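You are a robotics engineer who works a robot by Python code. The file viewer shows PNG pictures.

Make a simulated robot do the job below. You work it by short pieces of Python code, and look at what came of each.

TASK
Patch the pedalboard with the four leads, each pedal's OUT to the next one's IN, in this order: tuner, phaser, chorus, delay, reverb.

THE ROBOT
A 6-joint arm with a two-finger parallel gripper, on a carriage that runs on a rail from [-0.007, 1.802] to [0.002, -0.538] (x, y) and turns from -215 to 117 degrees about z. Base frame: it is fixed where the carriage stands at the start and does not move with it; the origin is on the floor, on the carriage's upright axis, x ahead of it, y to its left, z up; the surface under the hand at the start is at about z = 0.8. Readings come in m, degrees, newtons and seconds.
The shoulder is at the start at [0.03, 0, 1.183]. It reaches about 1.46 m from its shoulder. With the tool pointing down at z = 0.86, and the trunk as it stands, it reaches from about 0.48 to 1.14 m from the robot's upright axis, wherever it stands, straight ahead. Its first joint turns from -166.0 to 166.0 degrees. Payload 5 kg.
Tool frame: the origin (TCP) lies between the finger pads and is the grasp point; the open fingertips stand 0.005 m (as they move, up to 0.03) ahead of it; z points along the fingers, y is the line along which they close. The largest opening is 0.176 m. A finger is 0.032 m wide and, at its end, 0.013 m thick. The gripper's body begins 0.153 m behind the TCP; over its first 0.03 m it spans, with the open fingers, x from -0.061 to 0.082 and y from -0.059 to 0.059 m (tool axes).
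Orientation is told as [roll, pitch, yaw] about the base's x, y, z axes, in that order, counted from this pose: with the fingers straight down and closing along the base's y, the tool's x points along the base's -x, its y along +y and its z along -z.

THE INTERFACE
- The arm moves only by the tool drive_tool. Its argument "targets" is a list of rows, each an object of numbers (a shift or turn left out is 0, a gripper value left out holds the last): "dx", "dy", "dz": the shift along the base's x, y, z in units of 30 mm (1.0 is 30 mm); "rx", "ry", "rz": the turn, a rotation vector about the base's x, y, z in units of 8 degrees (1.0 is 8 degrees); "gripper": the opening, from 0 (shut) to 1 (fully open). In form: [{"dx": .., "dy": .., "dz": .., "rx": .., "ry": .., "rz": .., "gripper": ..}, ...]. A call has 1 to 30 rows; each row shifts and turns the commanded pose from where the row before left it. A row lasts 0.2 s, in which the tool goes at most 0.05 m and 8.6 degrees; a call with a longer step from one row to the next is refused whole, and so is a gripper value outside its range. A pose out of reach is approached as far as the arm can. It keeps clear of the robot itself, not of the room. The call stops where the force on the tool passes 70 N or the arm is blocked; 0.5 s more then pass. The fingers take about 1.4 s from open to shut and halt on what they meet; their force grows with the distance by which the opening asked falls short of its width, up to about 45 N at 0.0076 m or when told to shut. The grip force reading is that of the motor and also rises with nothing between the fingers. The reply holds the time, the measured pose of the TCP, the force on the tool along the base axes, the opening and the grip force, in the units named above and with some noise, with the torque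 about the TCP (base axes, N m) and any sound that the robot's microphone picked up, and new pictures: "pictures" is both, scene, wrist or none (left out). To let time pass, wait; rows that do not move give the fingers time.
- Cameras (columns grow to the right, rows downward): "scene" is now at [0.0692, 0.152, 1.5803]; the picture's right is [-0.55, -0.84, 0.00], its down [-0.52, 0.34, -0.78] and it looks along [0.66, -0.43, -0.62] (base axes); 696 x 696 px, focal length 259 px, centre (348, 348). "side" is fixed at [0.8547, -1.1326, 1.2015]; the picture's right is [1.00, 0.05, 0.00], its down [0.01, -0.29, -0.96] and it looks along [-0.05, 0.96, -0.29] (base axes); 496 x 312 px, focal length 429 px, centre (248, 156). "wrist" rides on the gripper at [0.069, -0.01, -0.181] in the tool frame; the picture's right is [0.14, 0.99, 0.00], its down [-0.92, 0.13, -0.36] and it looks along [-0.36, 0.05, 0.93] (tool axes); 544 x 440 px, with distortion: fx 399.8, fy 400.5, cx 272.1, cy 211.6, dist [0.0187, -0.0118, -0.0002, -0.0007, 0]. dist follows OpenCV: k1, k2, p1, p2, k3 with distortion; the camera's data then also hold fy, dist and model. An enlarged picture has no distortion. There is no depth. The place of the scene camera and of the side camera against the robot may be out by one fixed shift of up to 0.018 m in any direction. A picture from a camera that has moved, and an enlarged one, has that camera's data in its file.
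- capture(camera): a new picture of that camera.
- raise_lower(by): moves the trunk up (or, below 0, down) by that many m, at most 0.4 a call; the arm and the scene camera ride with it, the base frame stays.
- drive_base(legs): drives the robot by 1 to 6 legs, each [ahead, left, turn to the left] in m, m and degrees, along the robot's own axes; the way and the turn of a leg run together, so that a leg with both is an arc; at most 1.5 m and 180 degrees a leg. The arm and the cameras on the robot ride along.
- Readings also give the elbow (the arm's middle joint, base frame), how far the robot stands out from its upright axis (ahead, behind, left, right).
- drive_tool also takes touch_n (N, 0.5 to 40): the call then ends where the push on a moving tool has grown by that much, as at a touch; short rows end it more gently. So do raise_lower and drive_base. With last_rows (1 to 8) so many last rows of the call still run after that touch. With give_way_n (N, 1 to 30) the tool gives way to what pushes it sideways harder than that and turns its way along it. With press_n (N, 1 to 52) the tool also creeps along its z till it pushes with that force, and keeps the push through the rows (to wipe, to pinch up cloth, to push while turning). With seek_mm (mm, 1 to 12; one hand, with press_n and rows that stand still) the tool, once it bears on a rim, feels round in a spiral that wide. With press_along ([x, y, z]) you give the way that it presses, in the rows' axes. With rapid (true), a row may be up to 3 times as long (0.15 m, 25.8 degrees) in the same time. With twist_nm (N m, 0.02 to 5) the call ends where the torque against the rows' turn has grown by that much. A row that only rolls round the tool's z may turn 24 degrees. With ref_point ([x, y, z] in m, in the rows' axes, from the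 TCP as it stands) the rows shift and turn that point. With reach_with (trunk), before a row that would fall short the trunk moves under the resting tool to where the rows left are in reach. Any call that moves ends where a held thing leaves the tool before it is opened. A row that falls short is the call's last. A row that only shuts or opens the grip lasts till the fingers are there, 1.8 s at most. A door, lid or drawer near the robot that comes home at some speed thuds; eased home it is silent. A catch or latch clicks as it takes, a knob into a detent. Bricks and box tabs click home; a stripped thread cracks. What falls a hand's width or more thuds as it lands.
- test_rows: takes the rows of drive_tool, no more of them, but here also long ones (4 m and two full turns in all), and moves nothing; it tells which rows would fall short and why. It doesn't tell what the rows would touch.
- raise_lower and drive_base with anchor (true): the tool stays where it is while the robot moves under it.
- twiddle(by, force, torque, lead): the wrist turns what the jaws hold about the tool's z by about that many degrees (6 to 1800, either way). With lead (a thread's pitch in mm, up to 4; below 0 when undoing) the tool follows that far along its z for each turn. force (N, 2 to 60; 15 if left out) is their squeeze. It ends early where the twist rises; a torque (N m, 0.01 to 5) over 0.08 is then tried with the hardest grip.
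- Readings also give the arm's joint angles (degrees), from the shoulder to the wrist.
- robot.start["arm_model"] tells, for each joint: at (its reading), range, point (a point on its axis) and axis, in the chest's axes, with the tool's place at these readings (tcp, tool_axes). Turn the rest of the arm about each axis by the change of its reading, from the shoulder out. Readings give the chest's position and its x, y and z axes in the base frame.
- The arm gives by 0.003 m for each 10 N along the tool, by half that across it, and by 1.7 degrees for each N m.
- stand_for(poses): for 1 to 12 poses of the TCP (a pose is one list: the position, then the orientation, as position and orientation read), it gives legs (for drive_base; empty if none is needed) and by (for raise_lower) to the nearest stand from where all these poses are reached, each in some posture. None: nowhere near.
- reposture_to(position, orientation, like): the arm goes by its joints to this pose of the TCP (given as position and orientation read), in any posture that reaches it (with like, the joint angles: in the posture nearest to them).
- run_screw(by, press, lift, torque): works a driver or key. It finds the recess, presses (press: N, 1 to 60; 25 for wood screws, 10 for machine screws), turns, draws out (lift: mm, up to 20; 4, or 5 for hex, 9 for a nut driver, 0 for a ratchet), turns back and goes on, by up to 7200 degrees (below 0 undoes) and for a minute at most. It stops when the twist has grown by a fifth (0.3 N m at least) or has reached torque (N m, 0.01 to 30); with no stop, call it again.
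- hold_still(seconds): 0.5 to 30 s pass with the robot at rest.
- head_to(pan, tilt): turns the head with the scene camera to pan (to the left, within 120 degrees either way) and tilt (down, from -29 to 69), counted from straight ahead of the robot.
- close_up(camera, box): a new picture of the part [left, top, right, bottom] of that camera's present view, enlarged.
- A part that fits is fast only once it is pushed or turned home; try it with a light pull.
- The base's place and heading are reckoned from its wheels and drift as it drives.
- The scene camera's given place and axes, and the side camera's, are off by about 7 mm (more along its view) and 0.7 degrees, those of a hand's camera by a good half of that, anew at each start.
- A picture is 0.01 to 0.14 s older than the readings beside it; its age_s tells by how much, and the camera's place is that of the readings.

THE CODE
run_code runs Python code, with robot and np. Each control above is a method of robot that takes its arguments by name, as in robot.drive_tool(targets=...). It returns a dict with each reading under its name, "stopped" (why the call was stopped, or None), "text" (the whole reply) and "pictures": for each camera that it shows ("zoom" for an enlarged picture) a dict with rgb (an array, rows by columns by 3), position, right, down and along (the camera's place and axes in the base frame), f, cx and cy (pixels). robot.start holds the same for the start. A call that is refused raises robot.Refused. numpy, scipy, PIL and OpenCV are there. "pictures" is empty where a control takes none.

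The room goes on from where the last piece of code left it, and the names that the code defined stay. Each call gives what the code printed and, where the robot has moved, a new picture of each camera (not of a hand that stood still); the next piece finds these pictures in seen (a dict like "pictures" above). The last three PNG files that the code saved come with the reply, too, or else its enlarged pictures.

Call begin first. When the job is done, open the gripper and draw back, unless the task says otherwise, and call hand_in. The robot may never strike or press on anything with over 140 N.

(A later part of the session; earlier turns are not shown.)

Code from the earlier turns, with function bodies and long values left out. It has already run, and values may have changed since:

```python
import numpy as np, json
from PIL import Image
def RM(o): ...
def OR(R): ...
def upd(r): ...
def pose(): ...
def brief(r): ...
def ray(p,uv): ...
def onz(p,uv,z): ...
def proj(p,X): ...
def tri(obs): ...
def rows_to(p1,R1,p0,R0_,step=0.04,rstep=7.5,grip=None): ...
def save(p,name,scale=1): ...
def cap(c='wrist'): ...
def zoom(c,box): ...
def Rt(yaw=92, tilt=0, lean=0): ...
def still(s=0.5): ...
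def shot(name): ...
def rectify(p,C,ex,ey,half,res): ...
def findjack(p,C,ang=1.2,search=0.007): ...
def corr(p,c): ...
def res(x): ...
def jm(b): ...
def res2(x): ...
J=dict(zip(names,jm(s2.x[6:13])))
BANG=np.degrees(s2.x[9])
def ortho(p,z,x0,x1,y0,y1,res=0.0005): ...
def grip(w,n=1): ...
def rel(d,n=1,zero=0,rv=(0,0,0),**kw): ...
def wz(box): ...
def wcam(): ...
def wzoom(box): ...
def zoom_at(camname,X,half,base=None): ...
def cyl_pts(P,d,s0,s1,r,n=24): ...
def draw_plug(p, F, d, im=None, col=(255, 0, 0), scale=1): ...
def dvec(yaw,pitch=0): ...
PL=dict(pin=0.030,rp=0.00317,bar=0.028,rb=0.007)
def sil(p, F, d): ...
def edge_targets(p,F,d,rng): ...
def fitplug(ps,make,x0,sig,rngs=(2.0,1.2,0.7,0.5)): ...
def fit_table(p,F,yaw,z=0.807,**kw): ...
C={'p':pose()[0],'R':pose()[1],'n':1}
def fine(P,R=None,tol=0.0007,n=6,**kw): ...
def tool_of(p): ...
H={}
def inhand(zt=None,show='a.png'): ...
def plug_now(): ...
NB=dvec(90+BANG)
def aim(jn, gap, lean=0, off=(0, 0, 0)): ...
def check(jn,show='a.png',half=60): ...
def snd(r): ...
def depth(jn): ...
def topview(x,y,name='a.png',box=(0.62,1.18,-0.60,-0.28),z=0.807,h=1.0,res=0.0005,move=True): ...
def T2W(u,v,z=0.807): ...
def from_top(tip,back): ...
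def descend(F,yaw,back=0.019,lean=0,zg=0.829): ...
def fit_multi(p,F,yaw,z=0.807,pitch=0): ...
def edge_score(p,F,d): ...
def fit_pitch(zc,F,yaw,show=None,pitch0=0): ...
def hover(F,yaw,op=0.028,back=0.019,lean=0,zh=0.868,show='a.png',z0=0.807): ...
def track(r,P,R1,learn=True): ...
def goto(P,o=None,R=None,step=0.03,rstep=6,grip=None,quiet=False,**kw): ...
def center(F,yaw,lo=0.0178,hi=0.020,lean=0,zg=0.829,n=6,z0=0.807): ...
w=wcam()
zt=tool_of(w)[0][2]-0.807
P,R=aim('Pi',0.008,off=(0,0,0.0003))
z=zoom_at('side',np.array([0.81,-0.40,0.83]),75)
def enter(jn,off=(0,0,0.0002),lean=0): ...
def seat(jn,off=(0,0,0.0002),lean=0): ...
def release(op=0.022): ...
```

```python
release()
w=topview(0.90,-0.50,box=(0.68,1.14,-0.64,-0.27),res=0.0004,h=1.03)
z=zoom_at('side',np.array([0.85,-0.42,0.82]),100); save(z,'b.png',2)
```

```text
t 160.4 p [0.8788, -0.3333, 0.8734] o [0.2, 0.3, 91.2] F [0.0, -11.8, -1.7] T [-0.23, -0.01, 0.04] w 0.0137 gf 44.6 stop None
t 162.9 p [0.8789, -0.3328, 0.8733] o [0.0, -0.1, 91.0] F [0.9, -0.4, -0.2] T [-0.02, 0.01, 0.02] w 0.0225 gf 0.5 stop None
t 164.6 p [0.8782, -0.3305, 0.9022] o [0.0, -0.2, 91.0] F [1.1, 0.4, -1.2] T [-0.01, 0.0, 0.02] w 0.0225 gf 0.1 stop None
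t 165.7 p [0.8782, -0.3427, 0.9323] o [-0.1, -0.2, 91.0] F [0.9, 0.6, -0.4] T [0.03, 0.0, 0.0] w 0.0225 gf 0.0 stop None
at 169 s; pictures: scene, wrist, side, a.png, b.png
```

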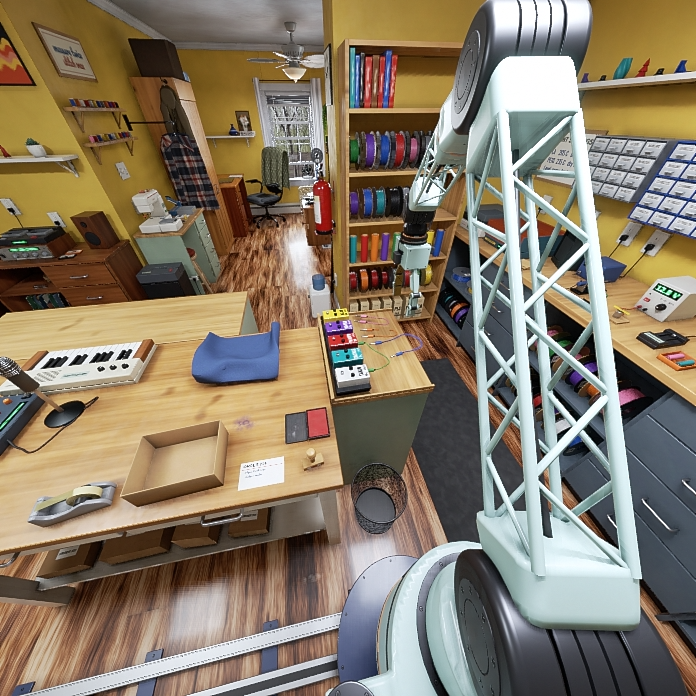

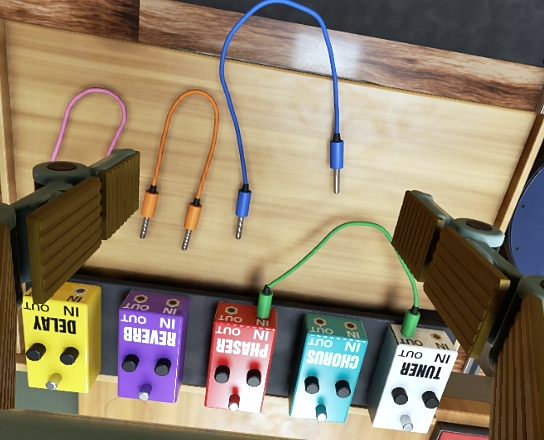

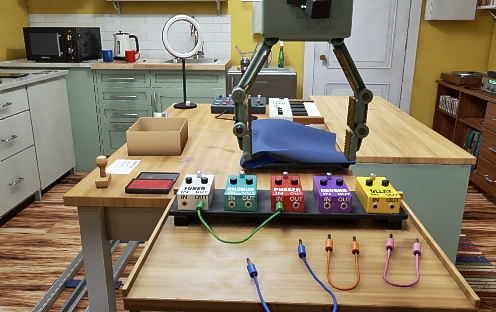

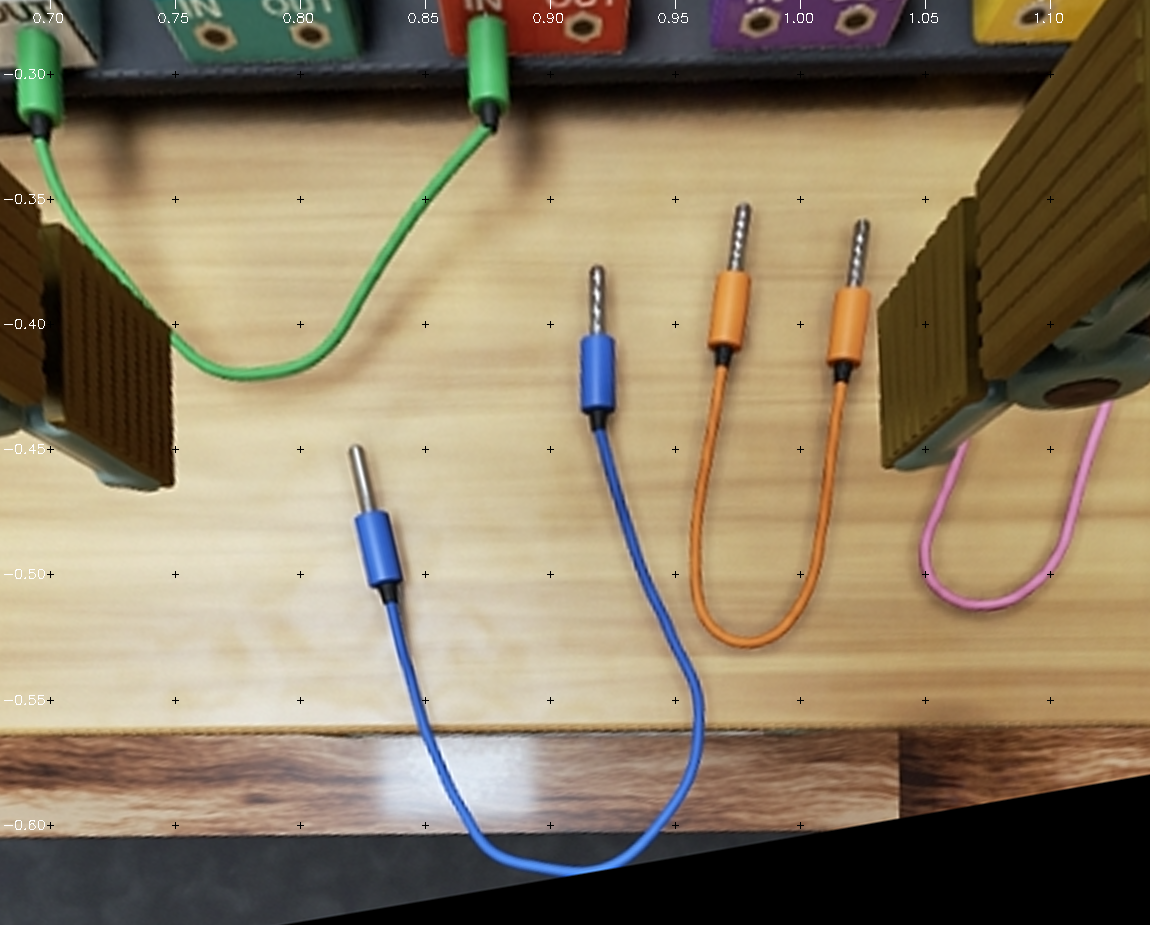

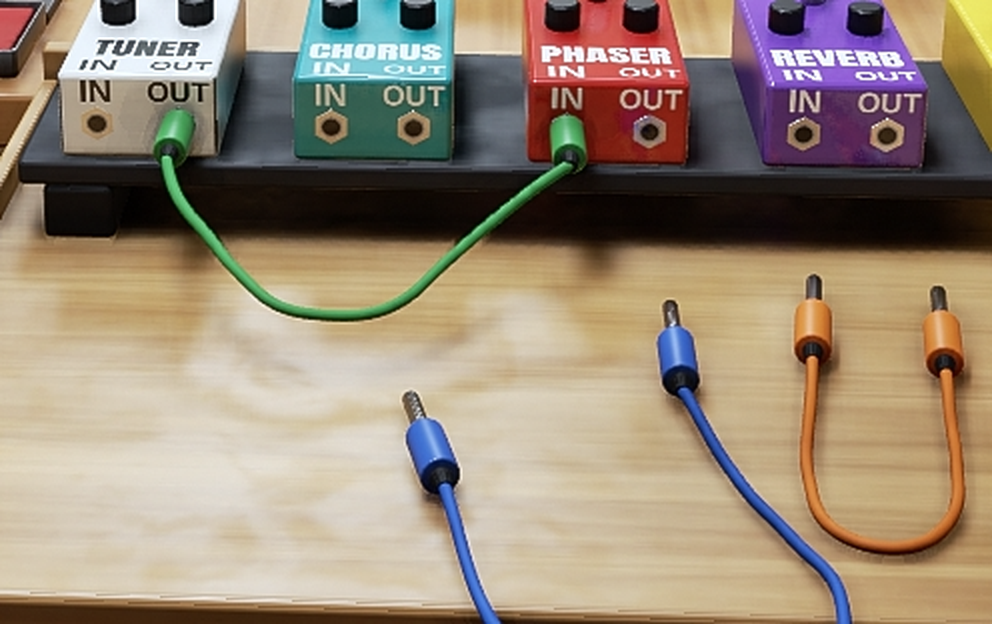

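```python
F,yaw=from_top((597,265),(598,412)); print(F,yaw)
F,yaw=hover(F,yaw)
descend(F,yaw)
F,yaw=center(F,yaw,lo=0.015,hi=0.021)
grip(0.0,1)
goto(C['p']+[0,0,0.002],step=0.002)
goto([0.905,-0.478,0.831],R=Rt(95),step=0.005,rstep=2)
goto([0.905,-0.478,0.8293],step=0.002,touch_n=4)
grip(0.018,4)
z=zoom_at('scene',np.array([0.88,-0.53,0.80]),45); save(z,'b.png')
```

```text
[ 0.91900068 -0.40549932  0.807     ] 90.38976119531802
t 170.9 p [0.9191, -0.4234, 0.9212] o [0.1, 0.0, 90.2] F [0.3, 0.0, 1.0] T [0.01, 0.02, 0.0] w 0.0286 gf 0.0 stop None
fit [ 0.9167 -0.4077 90.3612] err 0.03 score 6.82
t 175.1 p [0.9161, -0.4262, 0.8302] o [0.1, 0.0, 90.2] F [0.0, 0.3, -0.4] T [0.0, 0.01, 0.01] w 0.0286 gf 0.1 stop None
fit [ 0.9185 -0.4074 90.5169] err mm 0.023
F in tool mm [-19.4  -1.8  21.8] cam z 0.8288
fit [ 0.9185 -0.4074 90.5032] err mm 0.018
  F in tool [-19.4  -1.8  21.8] z 0.8288
fit [ 0.9173 -0.4068 90.3076] err mm 0.022
  F in tool [-18.7   2.1  22.9] z 0.8299
t 176.8 p [0.9189, -0.4261, 0.8289] o [0.1, 0.0, 90.5] F [-0.6, 0.0, 0.2] T [-0.01, -0.01, 0.02] w 0.0136 gf 44.7 stop None
t 177.5 p [0.9203, -0.4254, 0.8316] o [0.0, 0.0, 90.5] F [0.1, -0.7, -1.1] T [-0.03, -0.02, 0.02] w 0.0136 gf 44.3 stop None
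t 180.1 p [0.9045, -0.4779, 0.8304] o [0.0, 0.0, 95.0] F [-0.5, 0.4, -0.1] T [-0.03, 0.01, -0.04] w 0.0136 gf 44.3 stop None
t 180.7 p [0.9061, -0.4775, 0.8289] o [0.1, 0.0, 94.9] F [-0.6, 0.0, 0.9] T [0.03, 0.04, -0.01] w 0.0136 gf 44.4 stop None
t 182.0 p [0.906, -0.4775, 0.8291] o [0.1, 0.0, 94.9] F [-0.8, 0.4, 0.7] T [-0.04, 0.03, 0.01] w 0.0179 gf 0.0 stop None
at 182 s; pictures: scene, wrist, side, a.png, b.png
```

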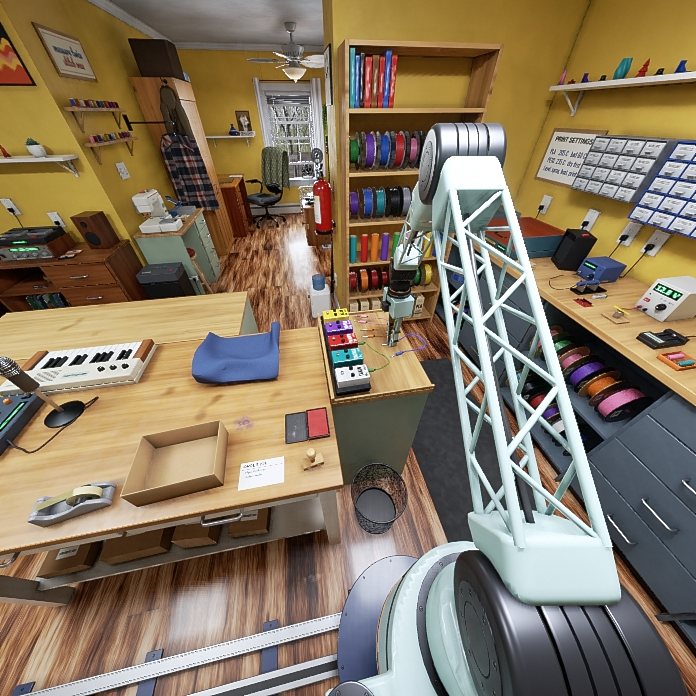

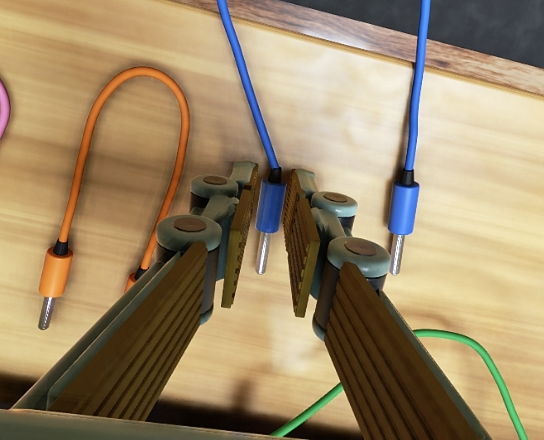

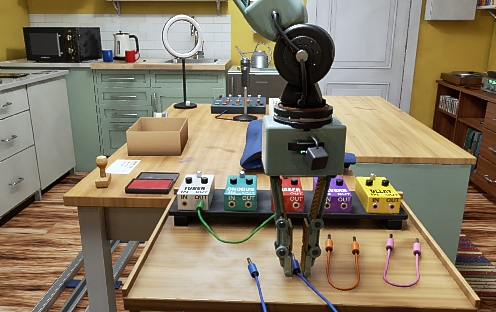

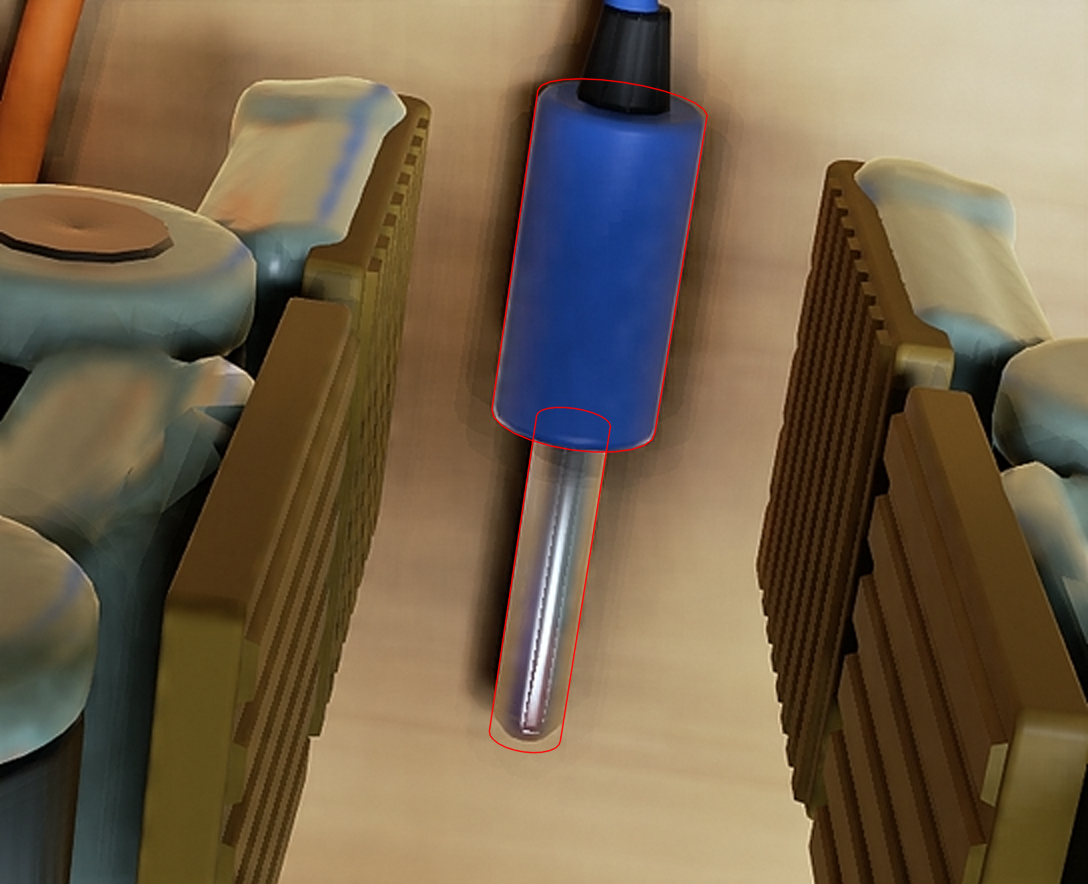

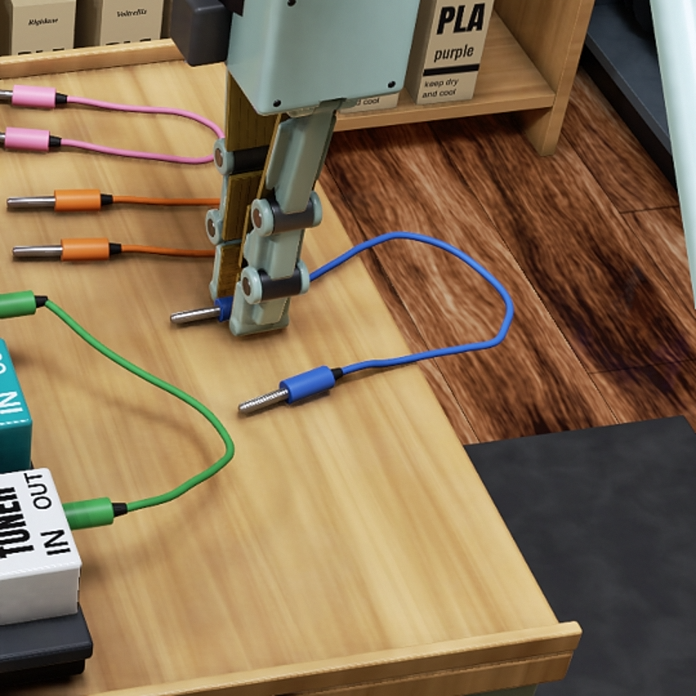

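```python
grip(0.03,4)
goto(C['p']+[0,0,0.035],step=0.008)
still(2)
F,yaw=from_top((743,204),(726,346)); print(F,yaw)
F,yaw=hover(F,yaw,z0=0.8075)
z=zoom_at('side',np.array([0.90,-0.45,0.81]),100); save(z,'b.png',2)
```

```text
t 183.4 p [0.9061, -0.4775, 0.8291] o [0.1, 0.0, 95.0] F [0.1, -0.3, 0.4] T [0.0, -0.01, -0.04] w 0.03 gf 0.1 stop None
t 184.8 p [0.9041, -0.4777, 0.8658] o [0.0, 0.1, 95.0] F [-0.2, 0.1, 0.0] T [-0.03, -0.04, 0.01] w 0.03 gf 0.0 stop None
[ 0.97369335 -0.38089084  0.807     ] 83.17313766152627
t 190.4 p [0.9716, -0.3991, 0.9219] o [0.0, -0.1, 83.2] F [-0.5, 0.0, 0.0] T [0.05, -0.02, 0.02] w 0.0282 gf 0.1 stop None
fit [ 0.9717 -0.3817 82.2458] err 0.032 score 7.44
at 192 s; pictures: scene, wrist, side, a.png, b.png
```

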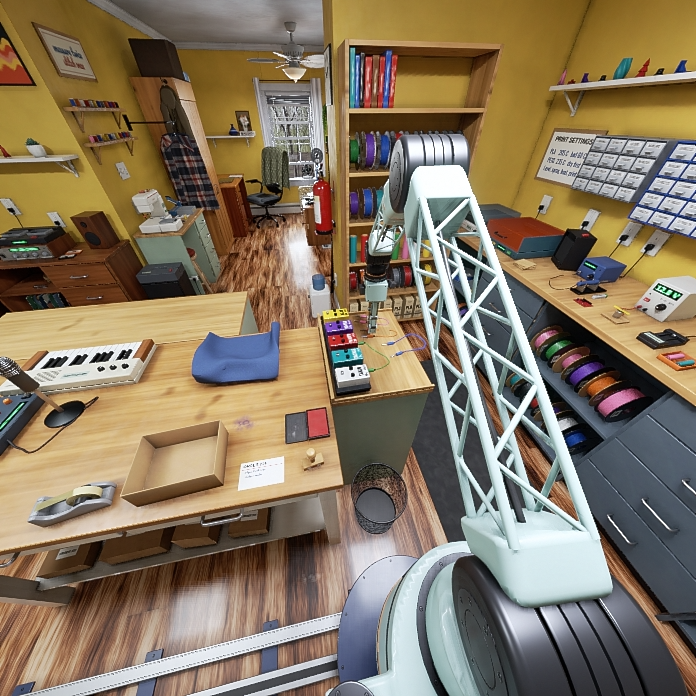

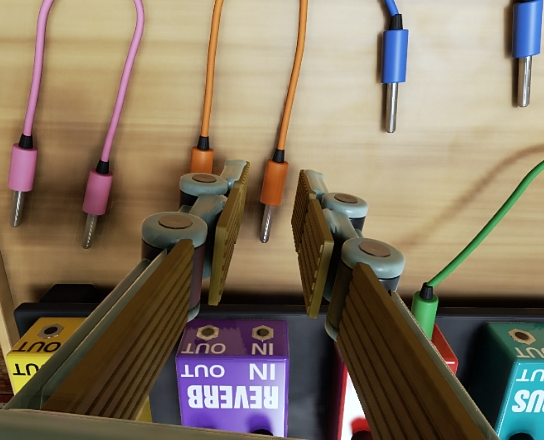

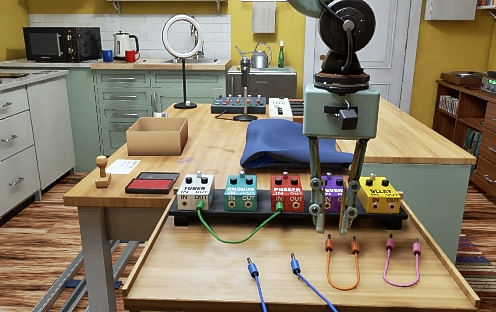

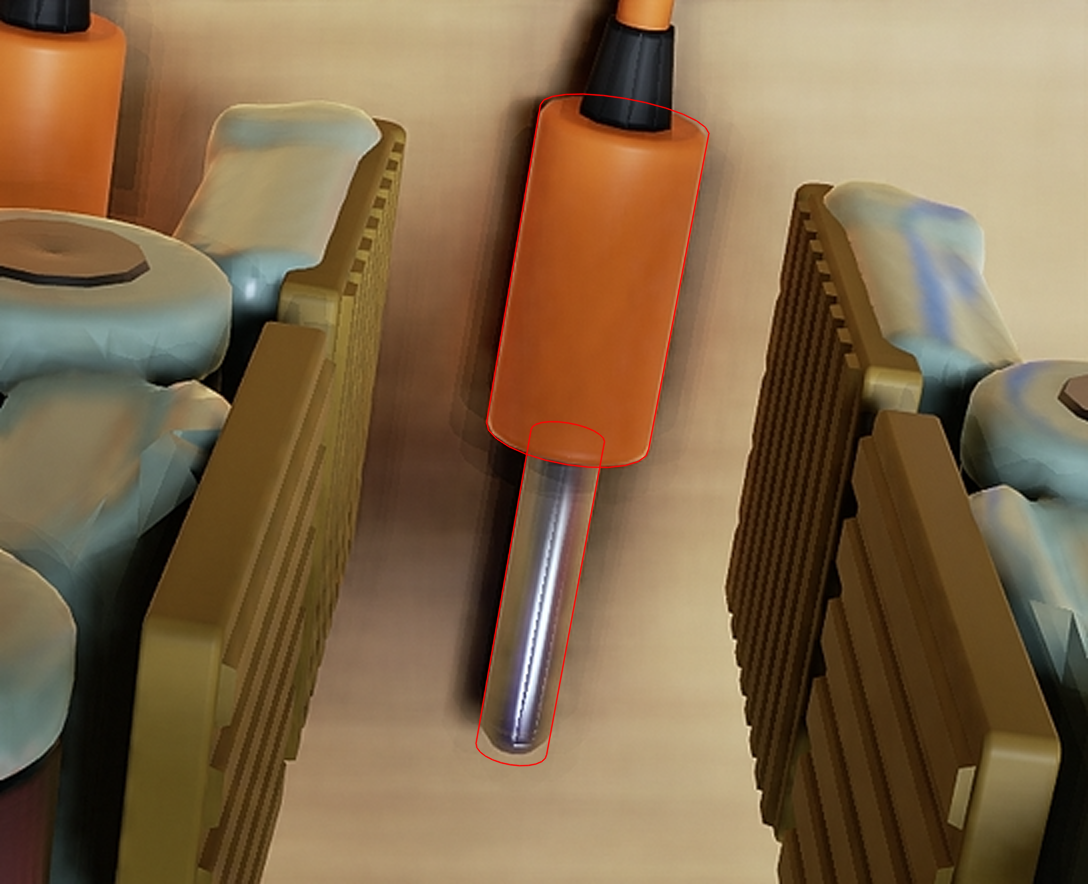

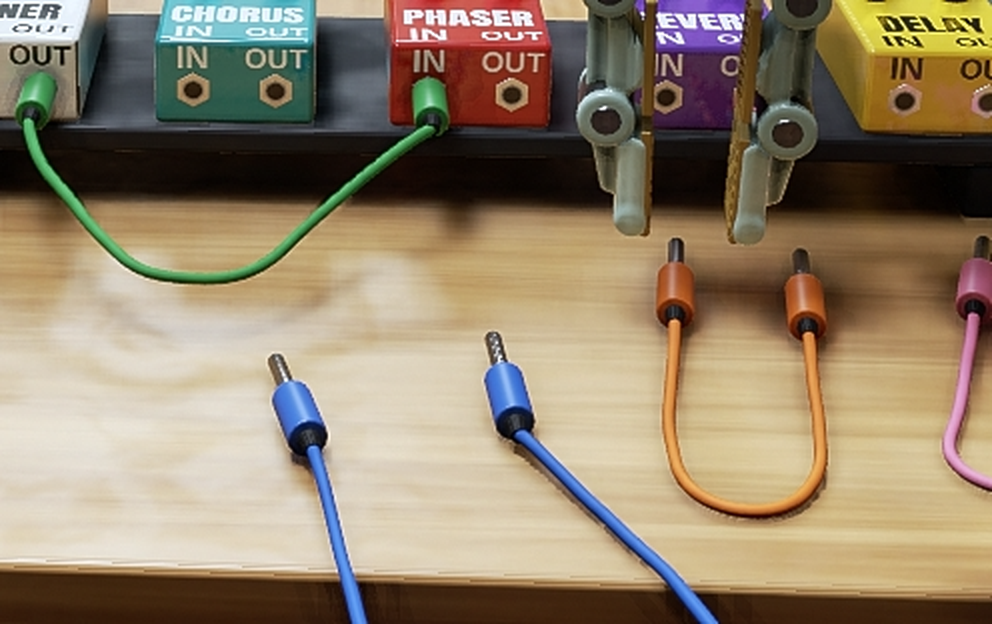

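```python
def take(F,yaw,lean=0,z0=0.807,lo=0.0176,hi=0.020):
    zg=z0+0.022
    descend(F,yaw,lean=lean,zg=zg)
    F,yaw=center(F,yaw,lo=lo,hi=hi,lean=lean,zg=zg,z0=z0)
    r=grip(0.0,2)
    H.clear(); w=wcam(); a=tool_of(w)[0][2]-z0; b=pose()[0][2]-z0; print('zt',a,b)
    inhand(zt=(0.6*a+0.4*b)/np.cos(np.radians(lean)))
take(F,yaw,z0=0.8075)
goto(C['p']+[0,-0.003,0.035],step=0.008)
goto([0.94,-0.405,0.897],R=Rt(88),step=0.01,rstep=2)
goto([0.87,-0.405,0.897],R=Rt(91),step=0.01,rstep=2)
z=zoom_at('side',np.array([0.90,-0.43,0.83]),100); save(z,'b.png',2)
```

```text
t 195.0 p [0.9672, -0.3995, 0.8294] o [0.1, -0.1, 82.5] F [-0.5, 1.1, 0.0] T [0.01, 0.0, -0.03] w 0.0282 gf 0.1 stop stopped in row 7: the force on the tool changed by as much as was asked; the commanded pose now lies on the row's line, as far along as the tool got
fit [ 0.9714 -0.3822 82.2055] err mm 0.02
F in tool mm [-17.8  -1.7  22.1] cam z 0.8291
fit [ 0.9713 -0.3825 82.2049] err mm 0.022
  F in tool [-17.6  -1.7  21.6] z 0.8291
fit [ 0.9722 -0.3815 82.2099] err mm 0.028
  F in tool [-18.9   2.2  21.9] z 0.8294
t 197.5 p [0.9712, -0.4013, 0.8297] o [0.0, -0.1, 82.0] F [0.0, 0.1, 1.3] T [0.0, 0.0, 0.03] w 0.0135 gf 44.5 stop None
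zt 0.021752349011880834 0.022199999999999998
in hand F mm [-19.21  -0.12  21.93] yaw -2.18 err 0.101
t 199.0 p [0.9703, -0.4038, 0.8647] o [0.0, -0.1, 82.0] F [0.5, 0.0, -0.5] T [0.01, 0.06, -0.02] w 0.0135 gf 45.0 stop None
t 200.5 p [0.9385, -0.4048, 0.8965] o [0.3, -0.1, 87.9] F [0.6, 0.2, 0.3] T [0.01, 0.0, 0.02] w 0.0135 gf 44.8 stop None
t 202.7 p [0.8705, -0.4069, 0.8956] o [-0.2, -0.1, 90.5] F [0.1, -0.8, -0.6] T [0.01, 0.03, -0.01] w 0.0135 gf 45.1 stop None
at 203 s; pictures: scene, wrist, side, a.png, b.png
```

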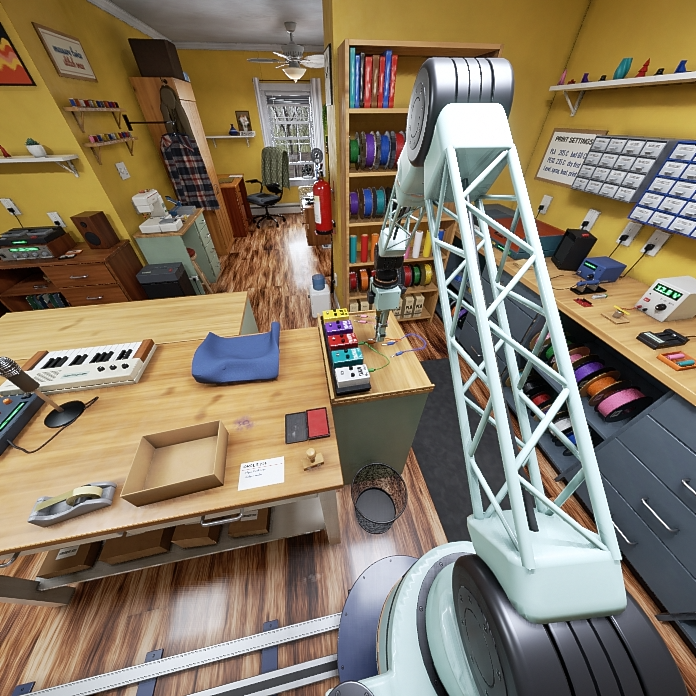

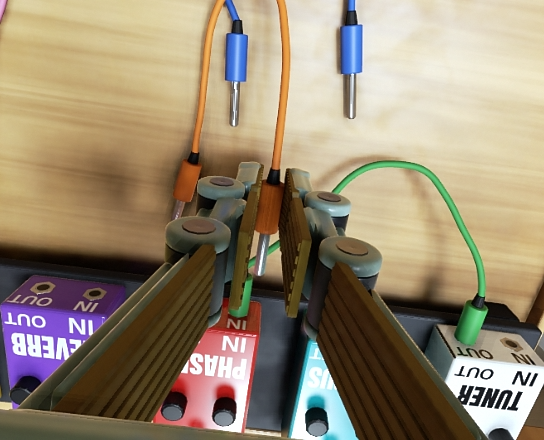

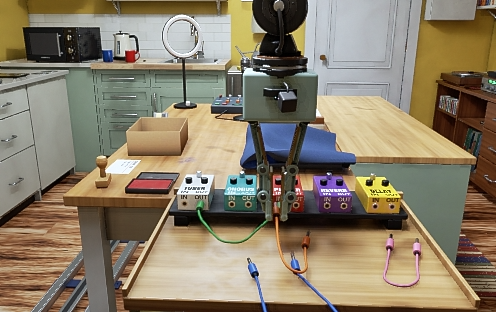

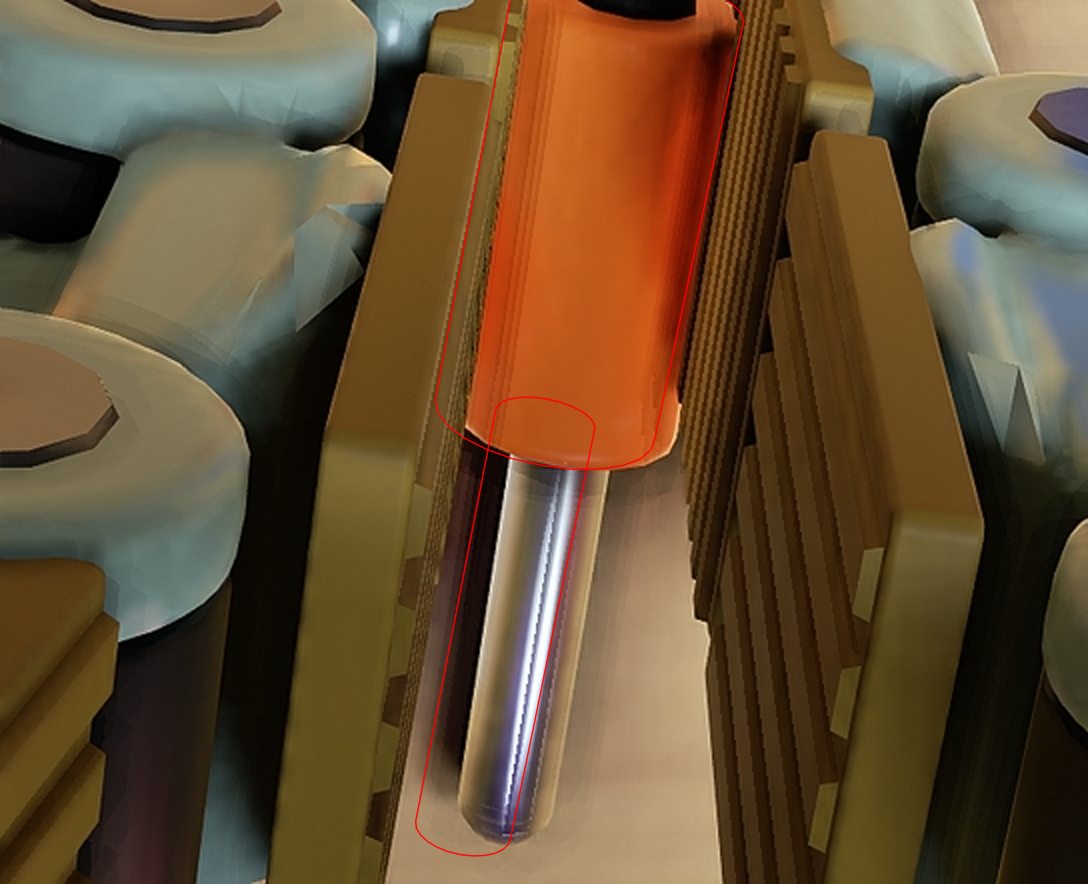

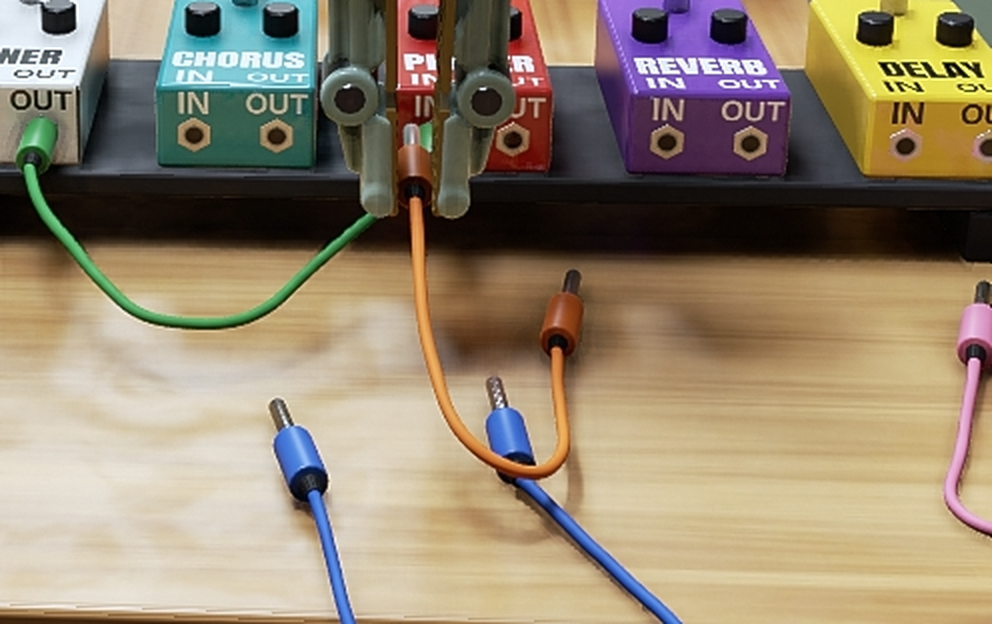

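```python
def inhand(zt=None,show='a.png'):
    w=wcam(); p,R=tool_of(w)
    Ft=H.get('F',np.array([-0.0187,0.0012,0.0225])).copy(); Ft[1]=0.0012
    z=zoom_at('wrist',p+R@(Ft+[-0.005,0,0]),60,base=w); p,R=tool_of(z)
    if zt is not None: Ft[2]=zt
    pit=H.get('pitch',0.)
    def dt(a,pit): 
        a,pit=np.radians([a,pit]); return np.array([-np.cos(a)*np.cos(pit),np.sin(a)*np.cos(pit),-np.sin(pit)])
    mk=lambda x:(p+R@np.array([x[0],x[1],Ft[2]]),R@dt(x[2],pit))
    best=None
    for dx in (-0.0015,0,0.0015):
        for dy in (-0.0005,0,0.0005):
            x,e=fitplug([z],mk,[Ft[0]+dx,Ft[1]+dy,0.3],np.array([0.005,0.002,3]),rngs=(1.0,0.6,0.4))
            sc=edge_score(z,*mk(x))
            if best is None or sc>best[0]: best=(sc,x,e)
    sc,x,e=best
    H['F']=np.array([x[0],x[1],Ft[2]]); H['d']=dt(x[2],pit); H['pitch']=pit
    print('in hand F mm',(H['F']*1000).round(2),'yaw',x[2].round(2),'err',round(e,3))
    if show: Image.fromarray(draw_plug(z,*mk(x),scale=2)).save(show)
    return z
inhand(show='c.png')
P,R=aim('Ci',0.016); goto([P[0],P[1],0.893],R=R,step=0.008,rstep=2)
P,R=aim('Ci',0.008); goto(P,R=R,step=0.004,rstep=2,touch_n=5)
still(); check('Ci')
z=zoom_at('side',np.array([0.84,-0.42,0.83]),90); save(z,'b.png',2)
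```

```text
in hand F mm [-19.18   1.31  21.93] yaw -0.15 err 0.079
t 206.3 p [0.7825, -0.3829, 0.8918] o [-0.2, 0.0, 91.1] F [-0.6, 0.4, -0.7] T [-0.01, -0.01, 0.0] w 0.0135 gf 45.0 stop None
t 208.2 p [0.7817, -0.373, 0.8743] o [0.0, 0.0, 91.6] F [-0.3, 0.6, 0.5] T [0.02, -0.05, -0.02] w 0.0135 gf 43.7 stop None
jack seen - model mm [-0.8 -0.   0.6] corr 0.89 | tip - model jack (side,along,up) [-1.4 -8.1  2.2] | tip side vs seen -0.6
at 209 s; pictures: scene, wrist, side, c.png, a.png, b.png
```

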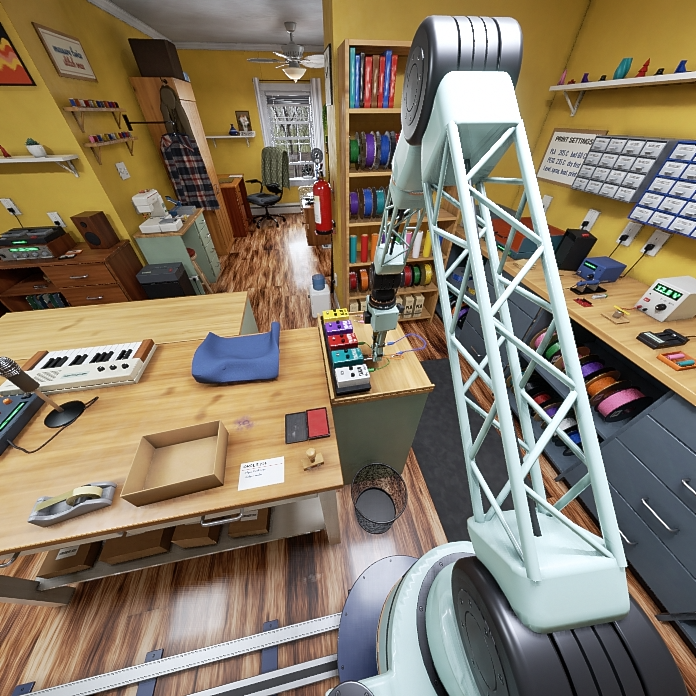

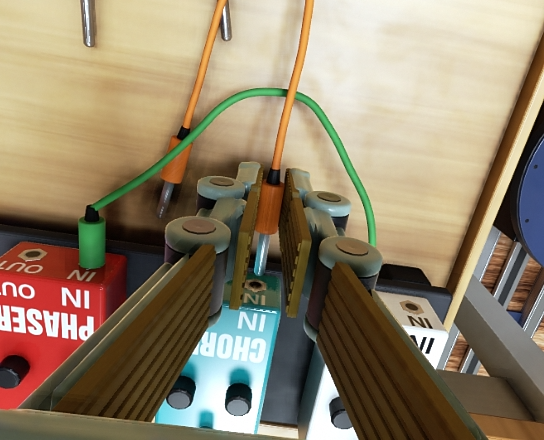

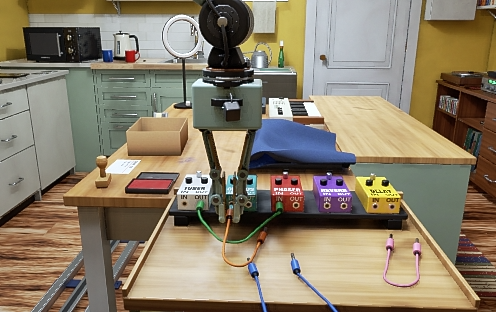

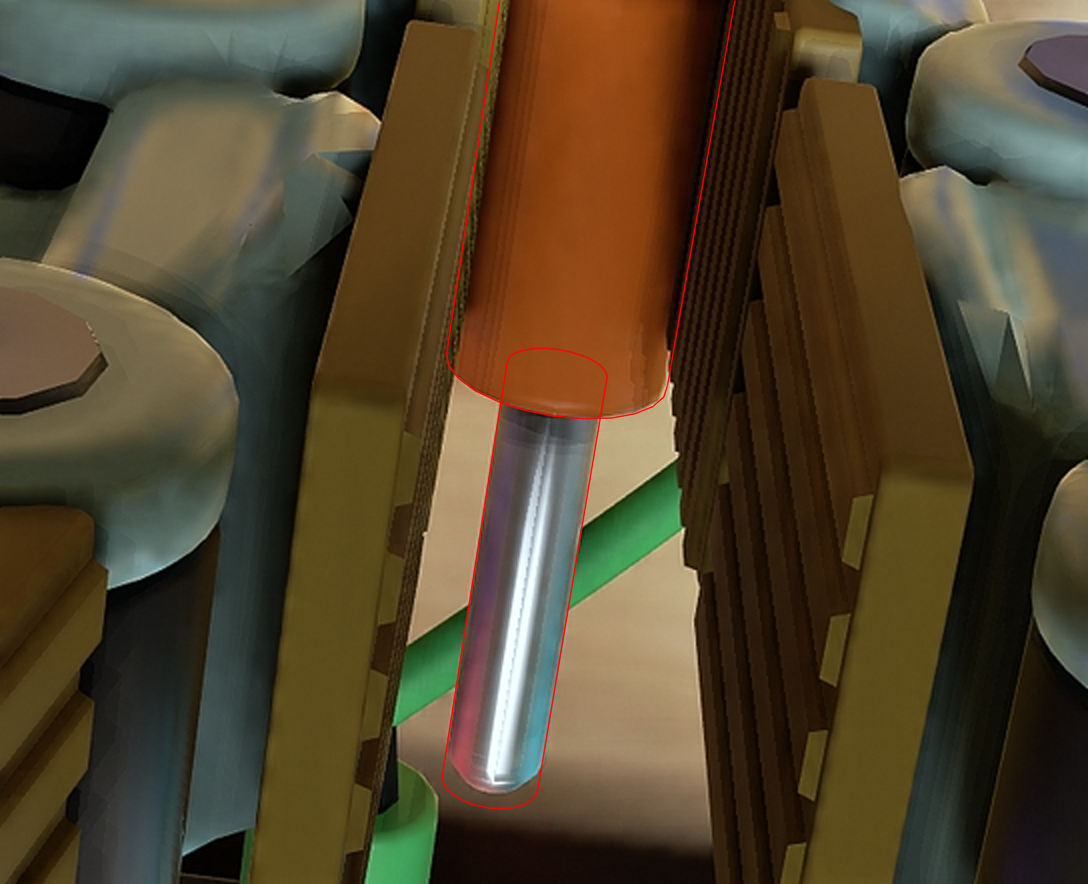

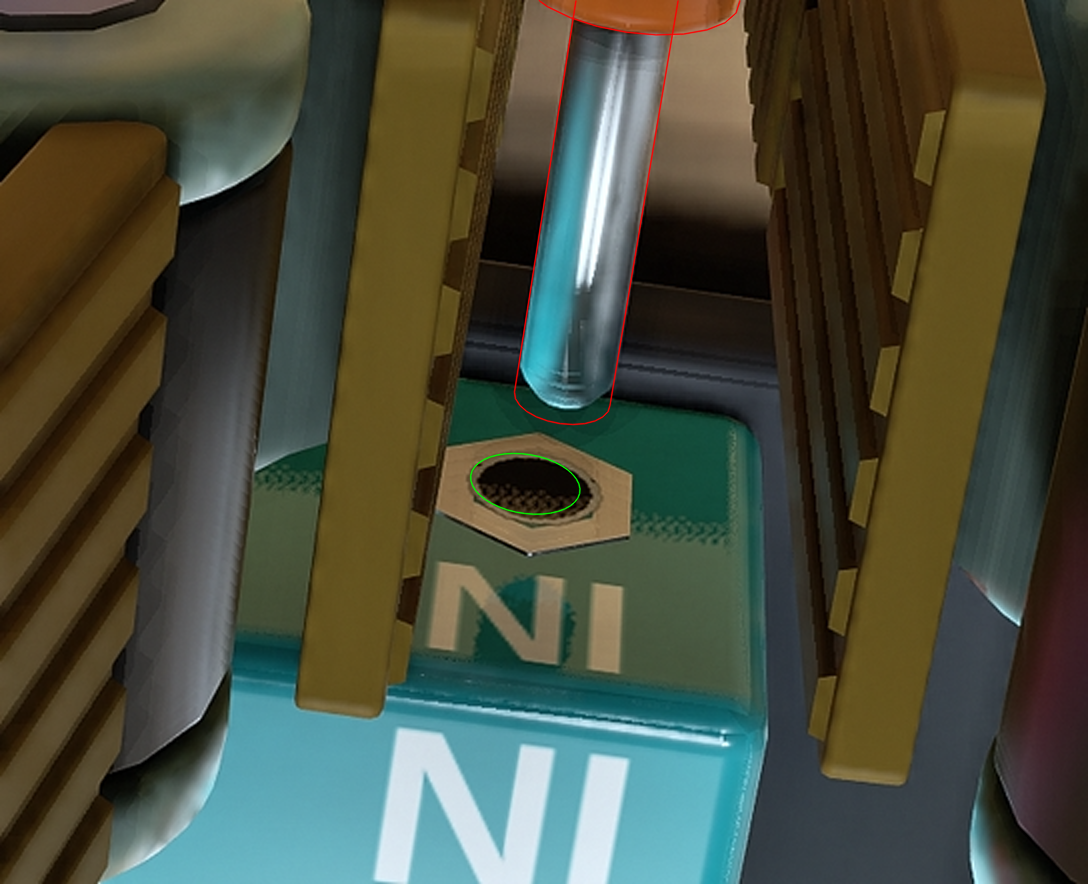

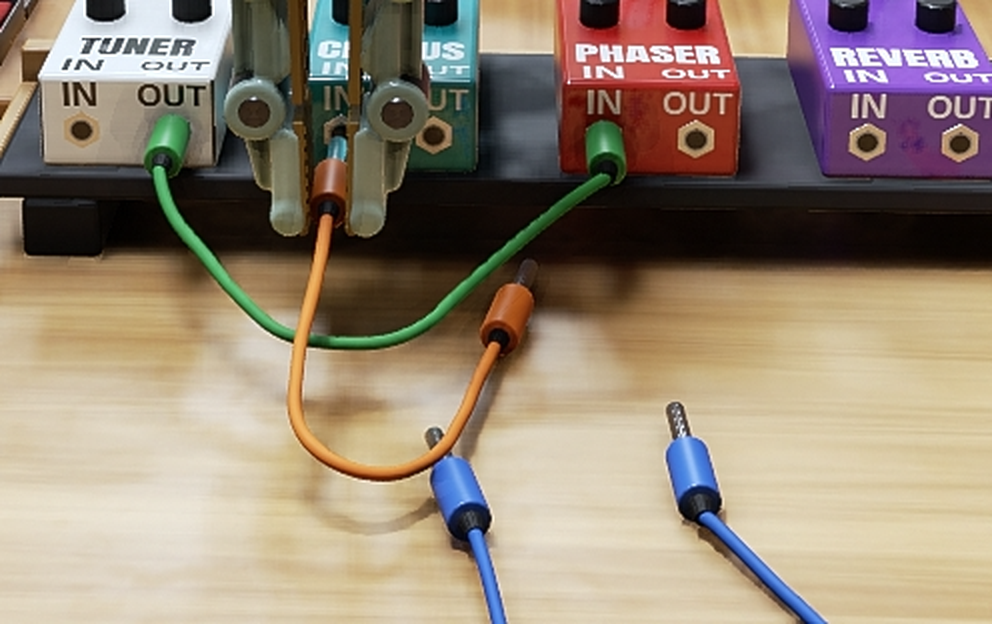

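```python
def align(jn,lean=0,n=6,off0=(0,0,0.0001)):
    off=np.array(off0,float); ex=dvec(BANG)
    for i in range(n):
        P,R=aim(jn,0.004+0.0003*(i%2),off=off,lean=lean); goto(P,R=R,step=0.003,quiet=True,touch_n=5)
        tip,X=check(jn,show=None)
        F,d=plug_now(); tr=F+PL['pin']*d
        es=(tip-X)@ex; ez=0.4*(tip-J[jn])[2]+0.3*(tr-J[jn])[2]+0.3*(tip-X)[2]
        print('   side',round(es*1000,1),'up',round(ez*1000,1))
        if abs(es)<0.0007 and abs(ez)<0.0009: break
        off-=0.3*(es*ex+np.array([0,0,ez]))
    return off
off=align('Ci'); print(off)
if enter('Ci',off):
    print('snap',seat('Ci',off))
check('Ci')
```

```text
jack seen - model mm [0.  0.  0.6] corr 0.88 | tip - model jack (side,along,up) [-0.1 -4.1 -0.9] | tip side vs seen -0.1
   side -0.1 up -1.0
jack seen - model mm [0.8 0.  0.2] corr 0.88 | tip - model jack (side,along,up) [ 0.8 -4.7  0.7] | tip side vs seen -0.0
   side -0.0 up 0.5
[2.07384920e-05 4.32843177e-07 4.00612171e-04]
t 212.6 p [0.7809, -0.3574, 0.8746] o [0.1, 0.0, 91.6] F [0.3, -0.7, -0.4] T [0.02, 0.02, -0.03] w 0.0135 gf 44.8 stop None
depth 7.9 []
t 214.7 p [0.782, -0.3472, 0.8737] o [-0.2, 0.2, 91.4] F [2.0, -3.4, 1.0] T [-0.02, -0.03, -0.03] w 0.0135 gf 44.8 stop None
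depth 18.0 []
t 216.2 p [0.7829, -0.3412, 0.8744] o [-0.1, 0.2, 91.7] F [-1.2, -8.8, 1.9] T [-0.14, 0.06, 0.06] w 0.0135 gf 44.4 stop None
depth 23.9 []
t 217.4 p [0.7821, -0.3351, 0.8747] o [-0.1, 0.3, 91.6] F [-0.7, -8.3, -0.1] T [-0.17, -0.01, 0.04] w 0.0135 gf 44.9 stop None
depth 30.0 ['heard: snap']
t 218.2 p [0.7817, -0.3349, 0.8732] o [-0.2, 0.2, 91.4] F [-1.1, -11.1, 0.6] T [-0.23, 0.07, 0.01] w 0.0135 gf 44.3 stop None
depth 30.3 []
t 218.8 p [0.7817, -0.3348, 0.8733] o [-0.2, 0.4, 91.5] F [-1.8, -14.7, 0.1] T [-0.23, 0.02, 0.0] w 0.0135 gf 44.9 stop None
depth 30.3 []
snap True
jack seen - model mm [ 0.4  0.  -3. ] corr 0.34 | tip - model jack (side,along,up) [ 0.7 30.3  0.3] | tip side vs seen 0.3
at 219 s; pictures: scene, wrist, side, a.png
```

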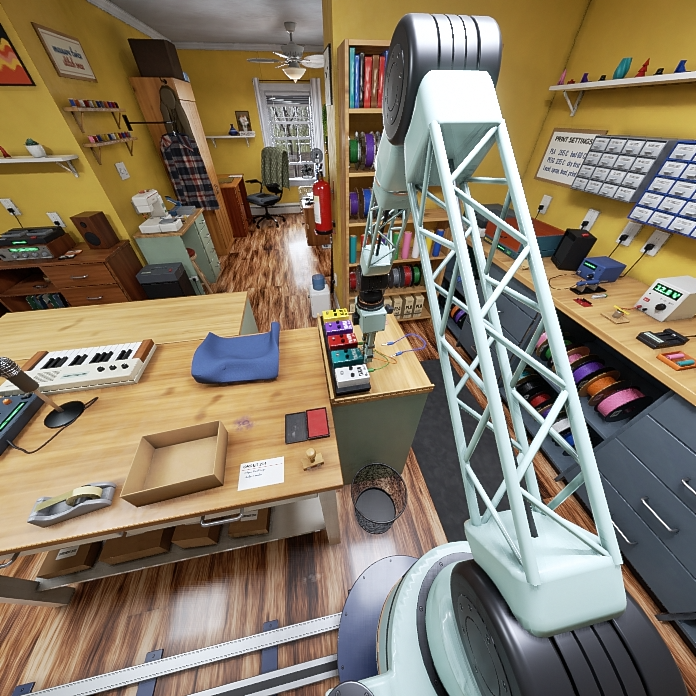

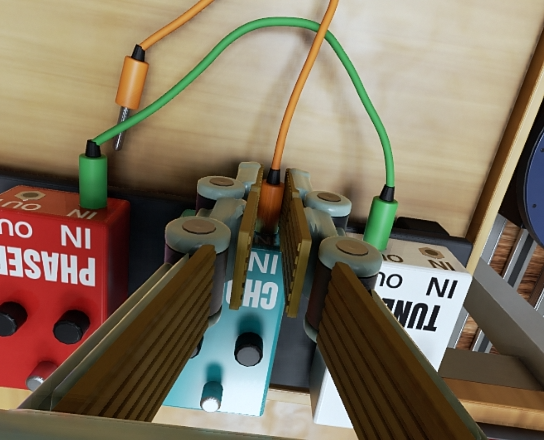

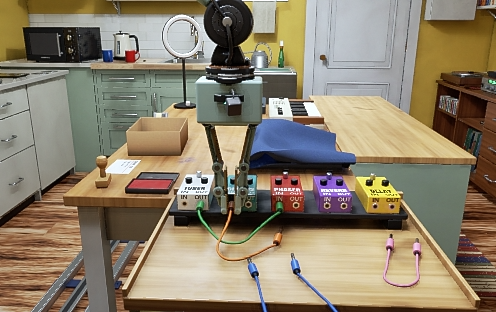

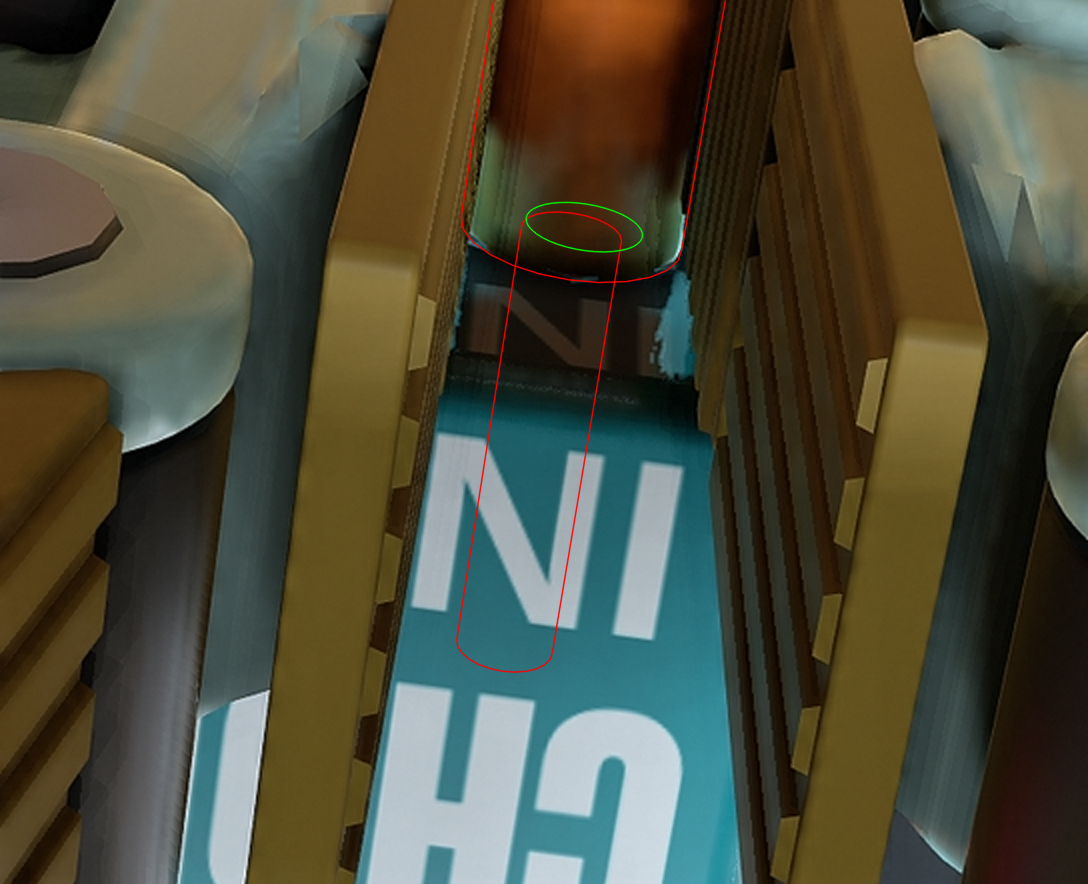

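```python
release()
w=topview(0.86,-0.40,box=(0.68,1.0,-0.54,-0.27),res=0.0003,h=0.99)
z=zoom_at('side',np.array([0.85,-0.41,0.82]),70); save(z,'b.png',2)
z=zoom_at('scene',np.array([0.85,-0.39,0.82]),29); save(z,'c.png',1.5)
```

```text
t 219.8 p [0.7816, -0.3349, 0.8731] o [-0.2, 0.1, 91.3] F [-0.5, -4.4, 2.8] T [0.02, -0.03, -0.04] w 0.0135 gf 44.4 stop None
t 221.0 p [0.7816, -0.3354, 0.873] o [-0.2, 0.0, 91.3] F [0.6, -0.6, -0.4] T [0.0, -0.04, 0.01] w 0.0221 gf 0.5 stop None
t 222.6 p [0.7825, -0.3347, 0.9034] o [-0.2, 0.0, 91.3] F [0.1, 0.4, 0.1] T [0.01, -0.01, 0.01] w 0.0221 gf 0.1 stop None
t 223.7 p [0.7816, -0.3452, 0.9333] o [-0.3, 0.0, 91.3] F [0.6, -0.2, -1.2] T [0.01, 0.05, 0.04] w 0.0221 gf 0.1 stop None
at 227 s; pictures: scene, wrist, side, a.png, b.png, c.png
```

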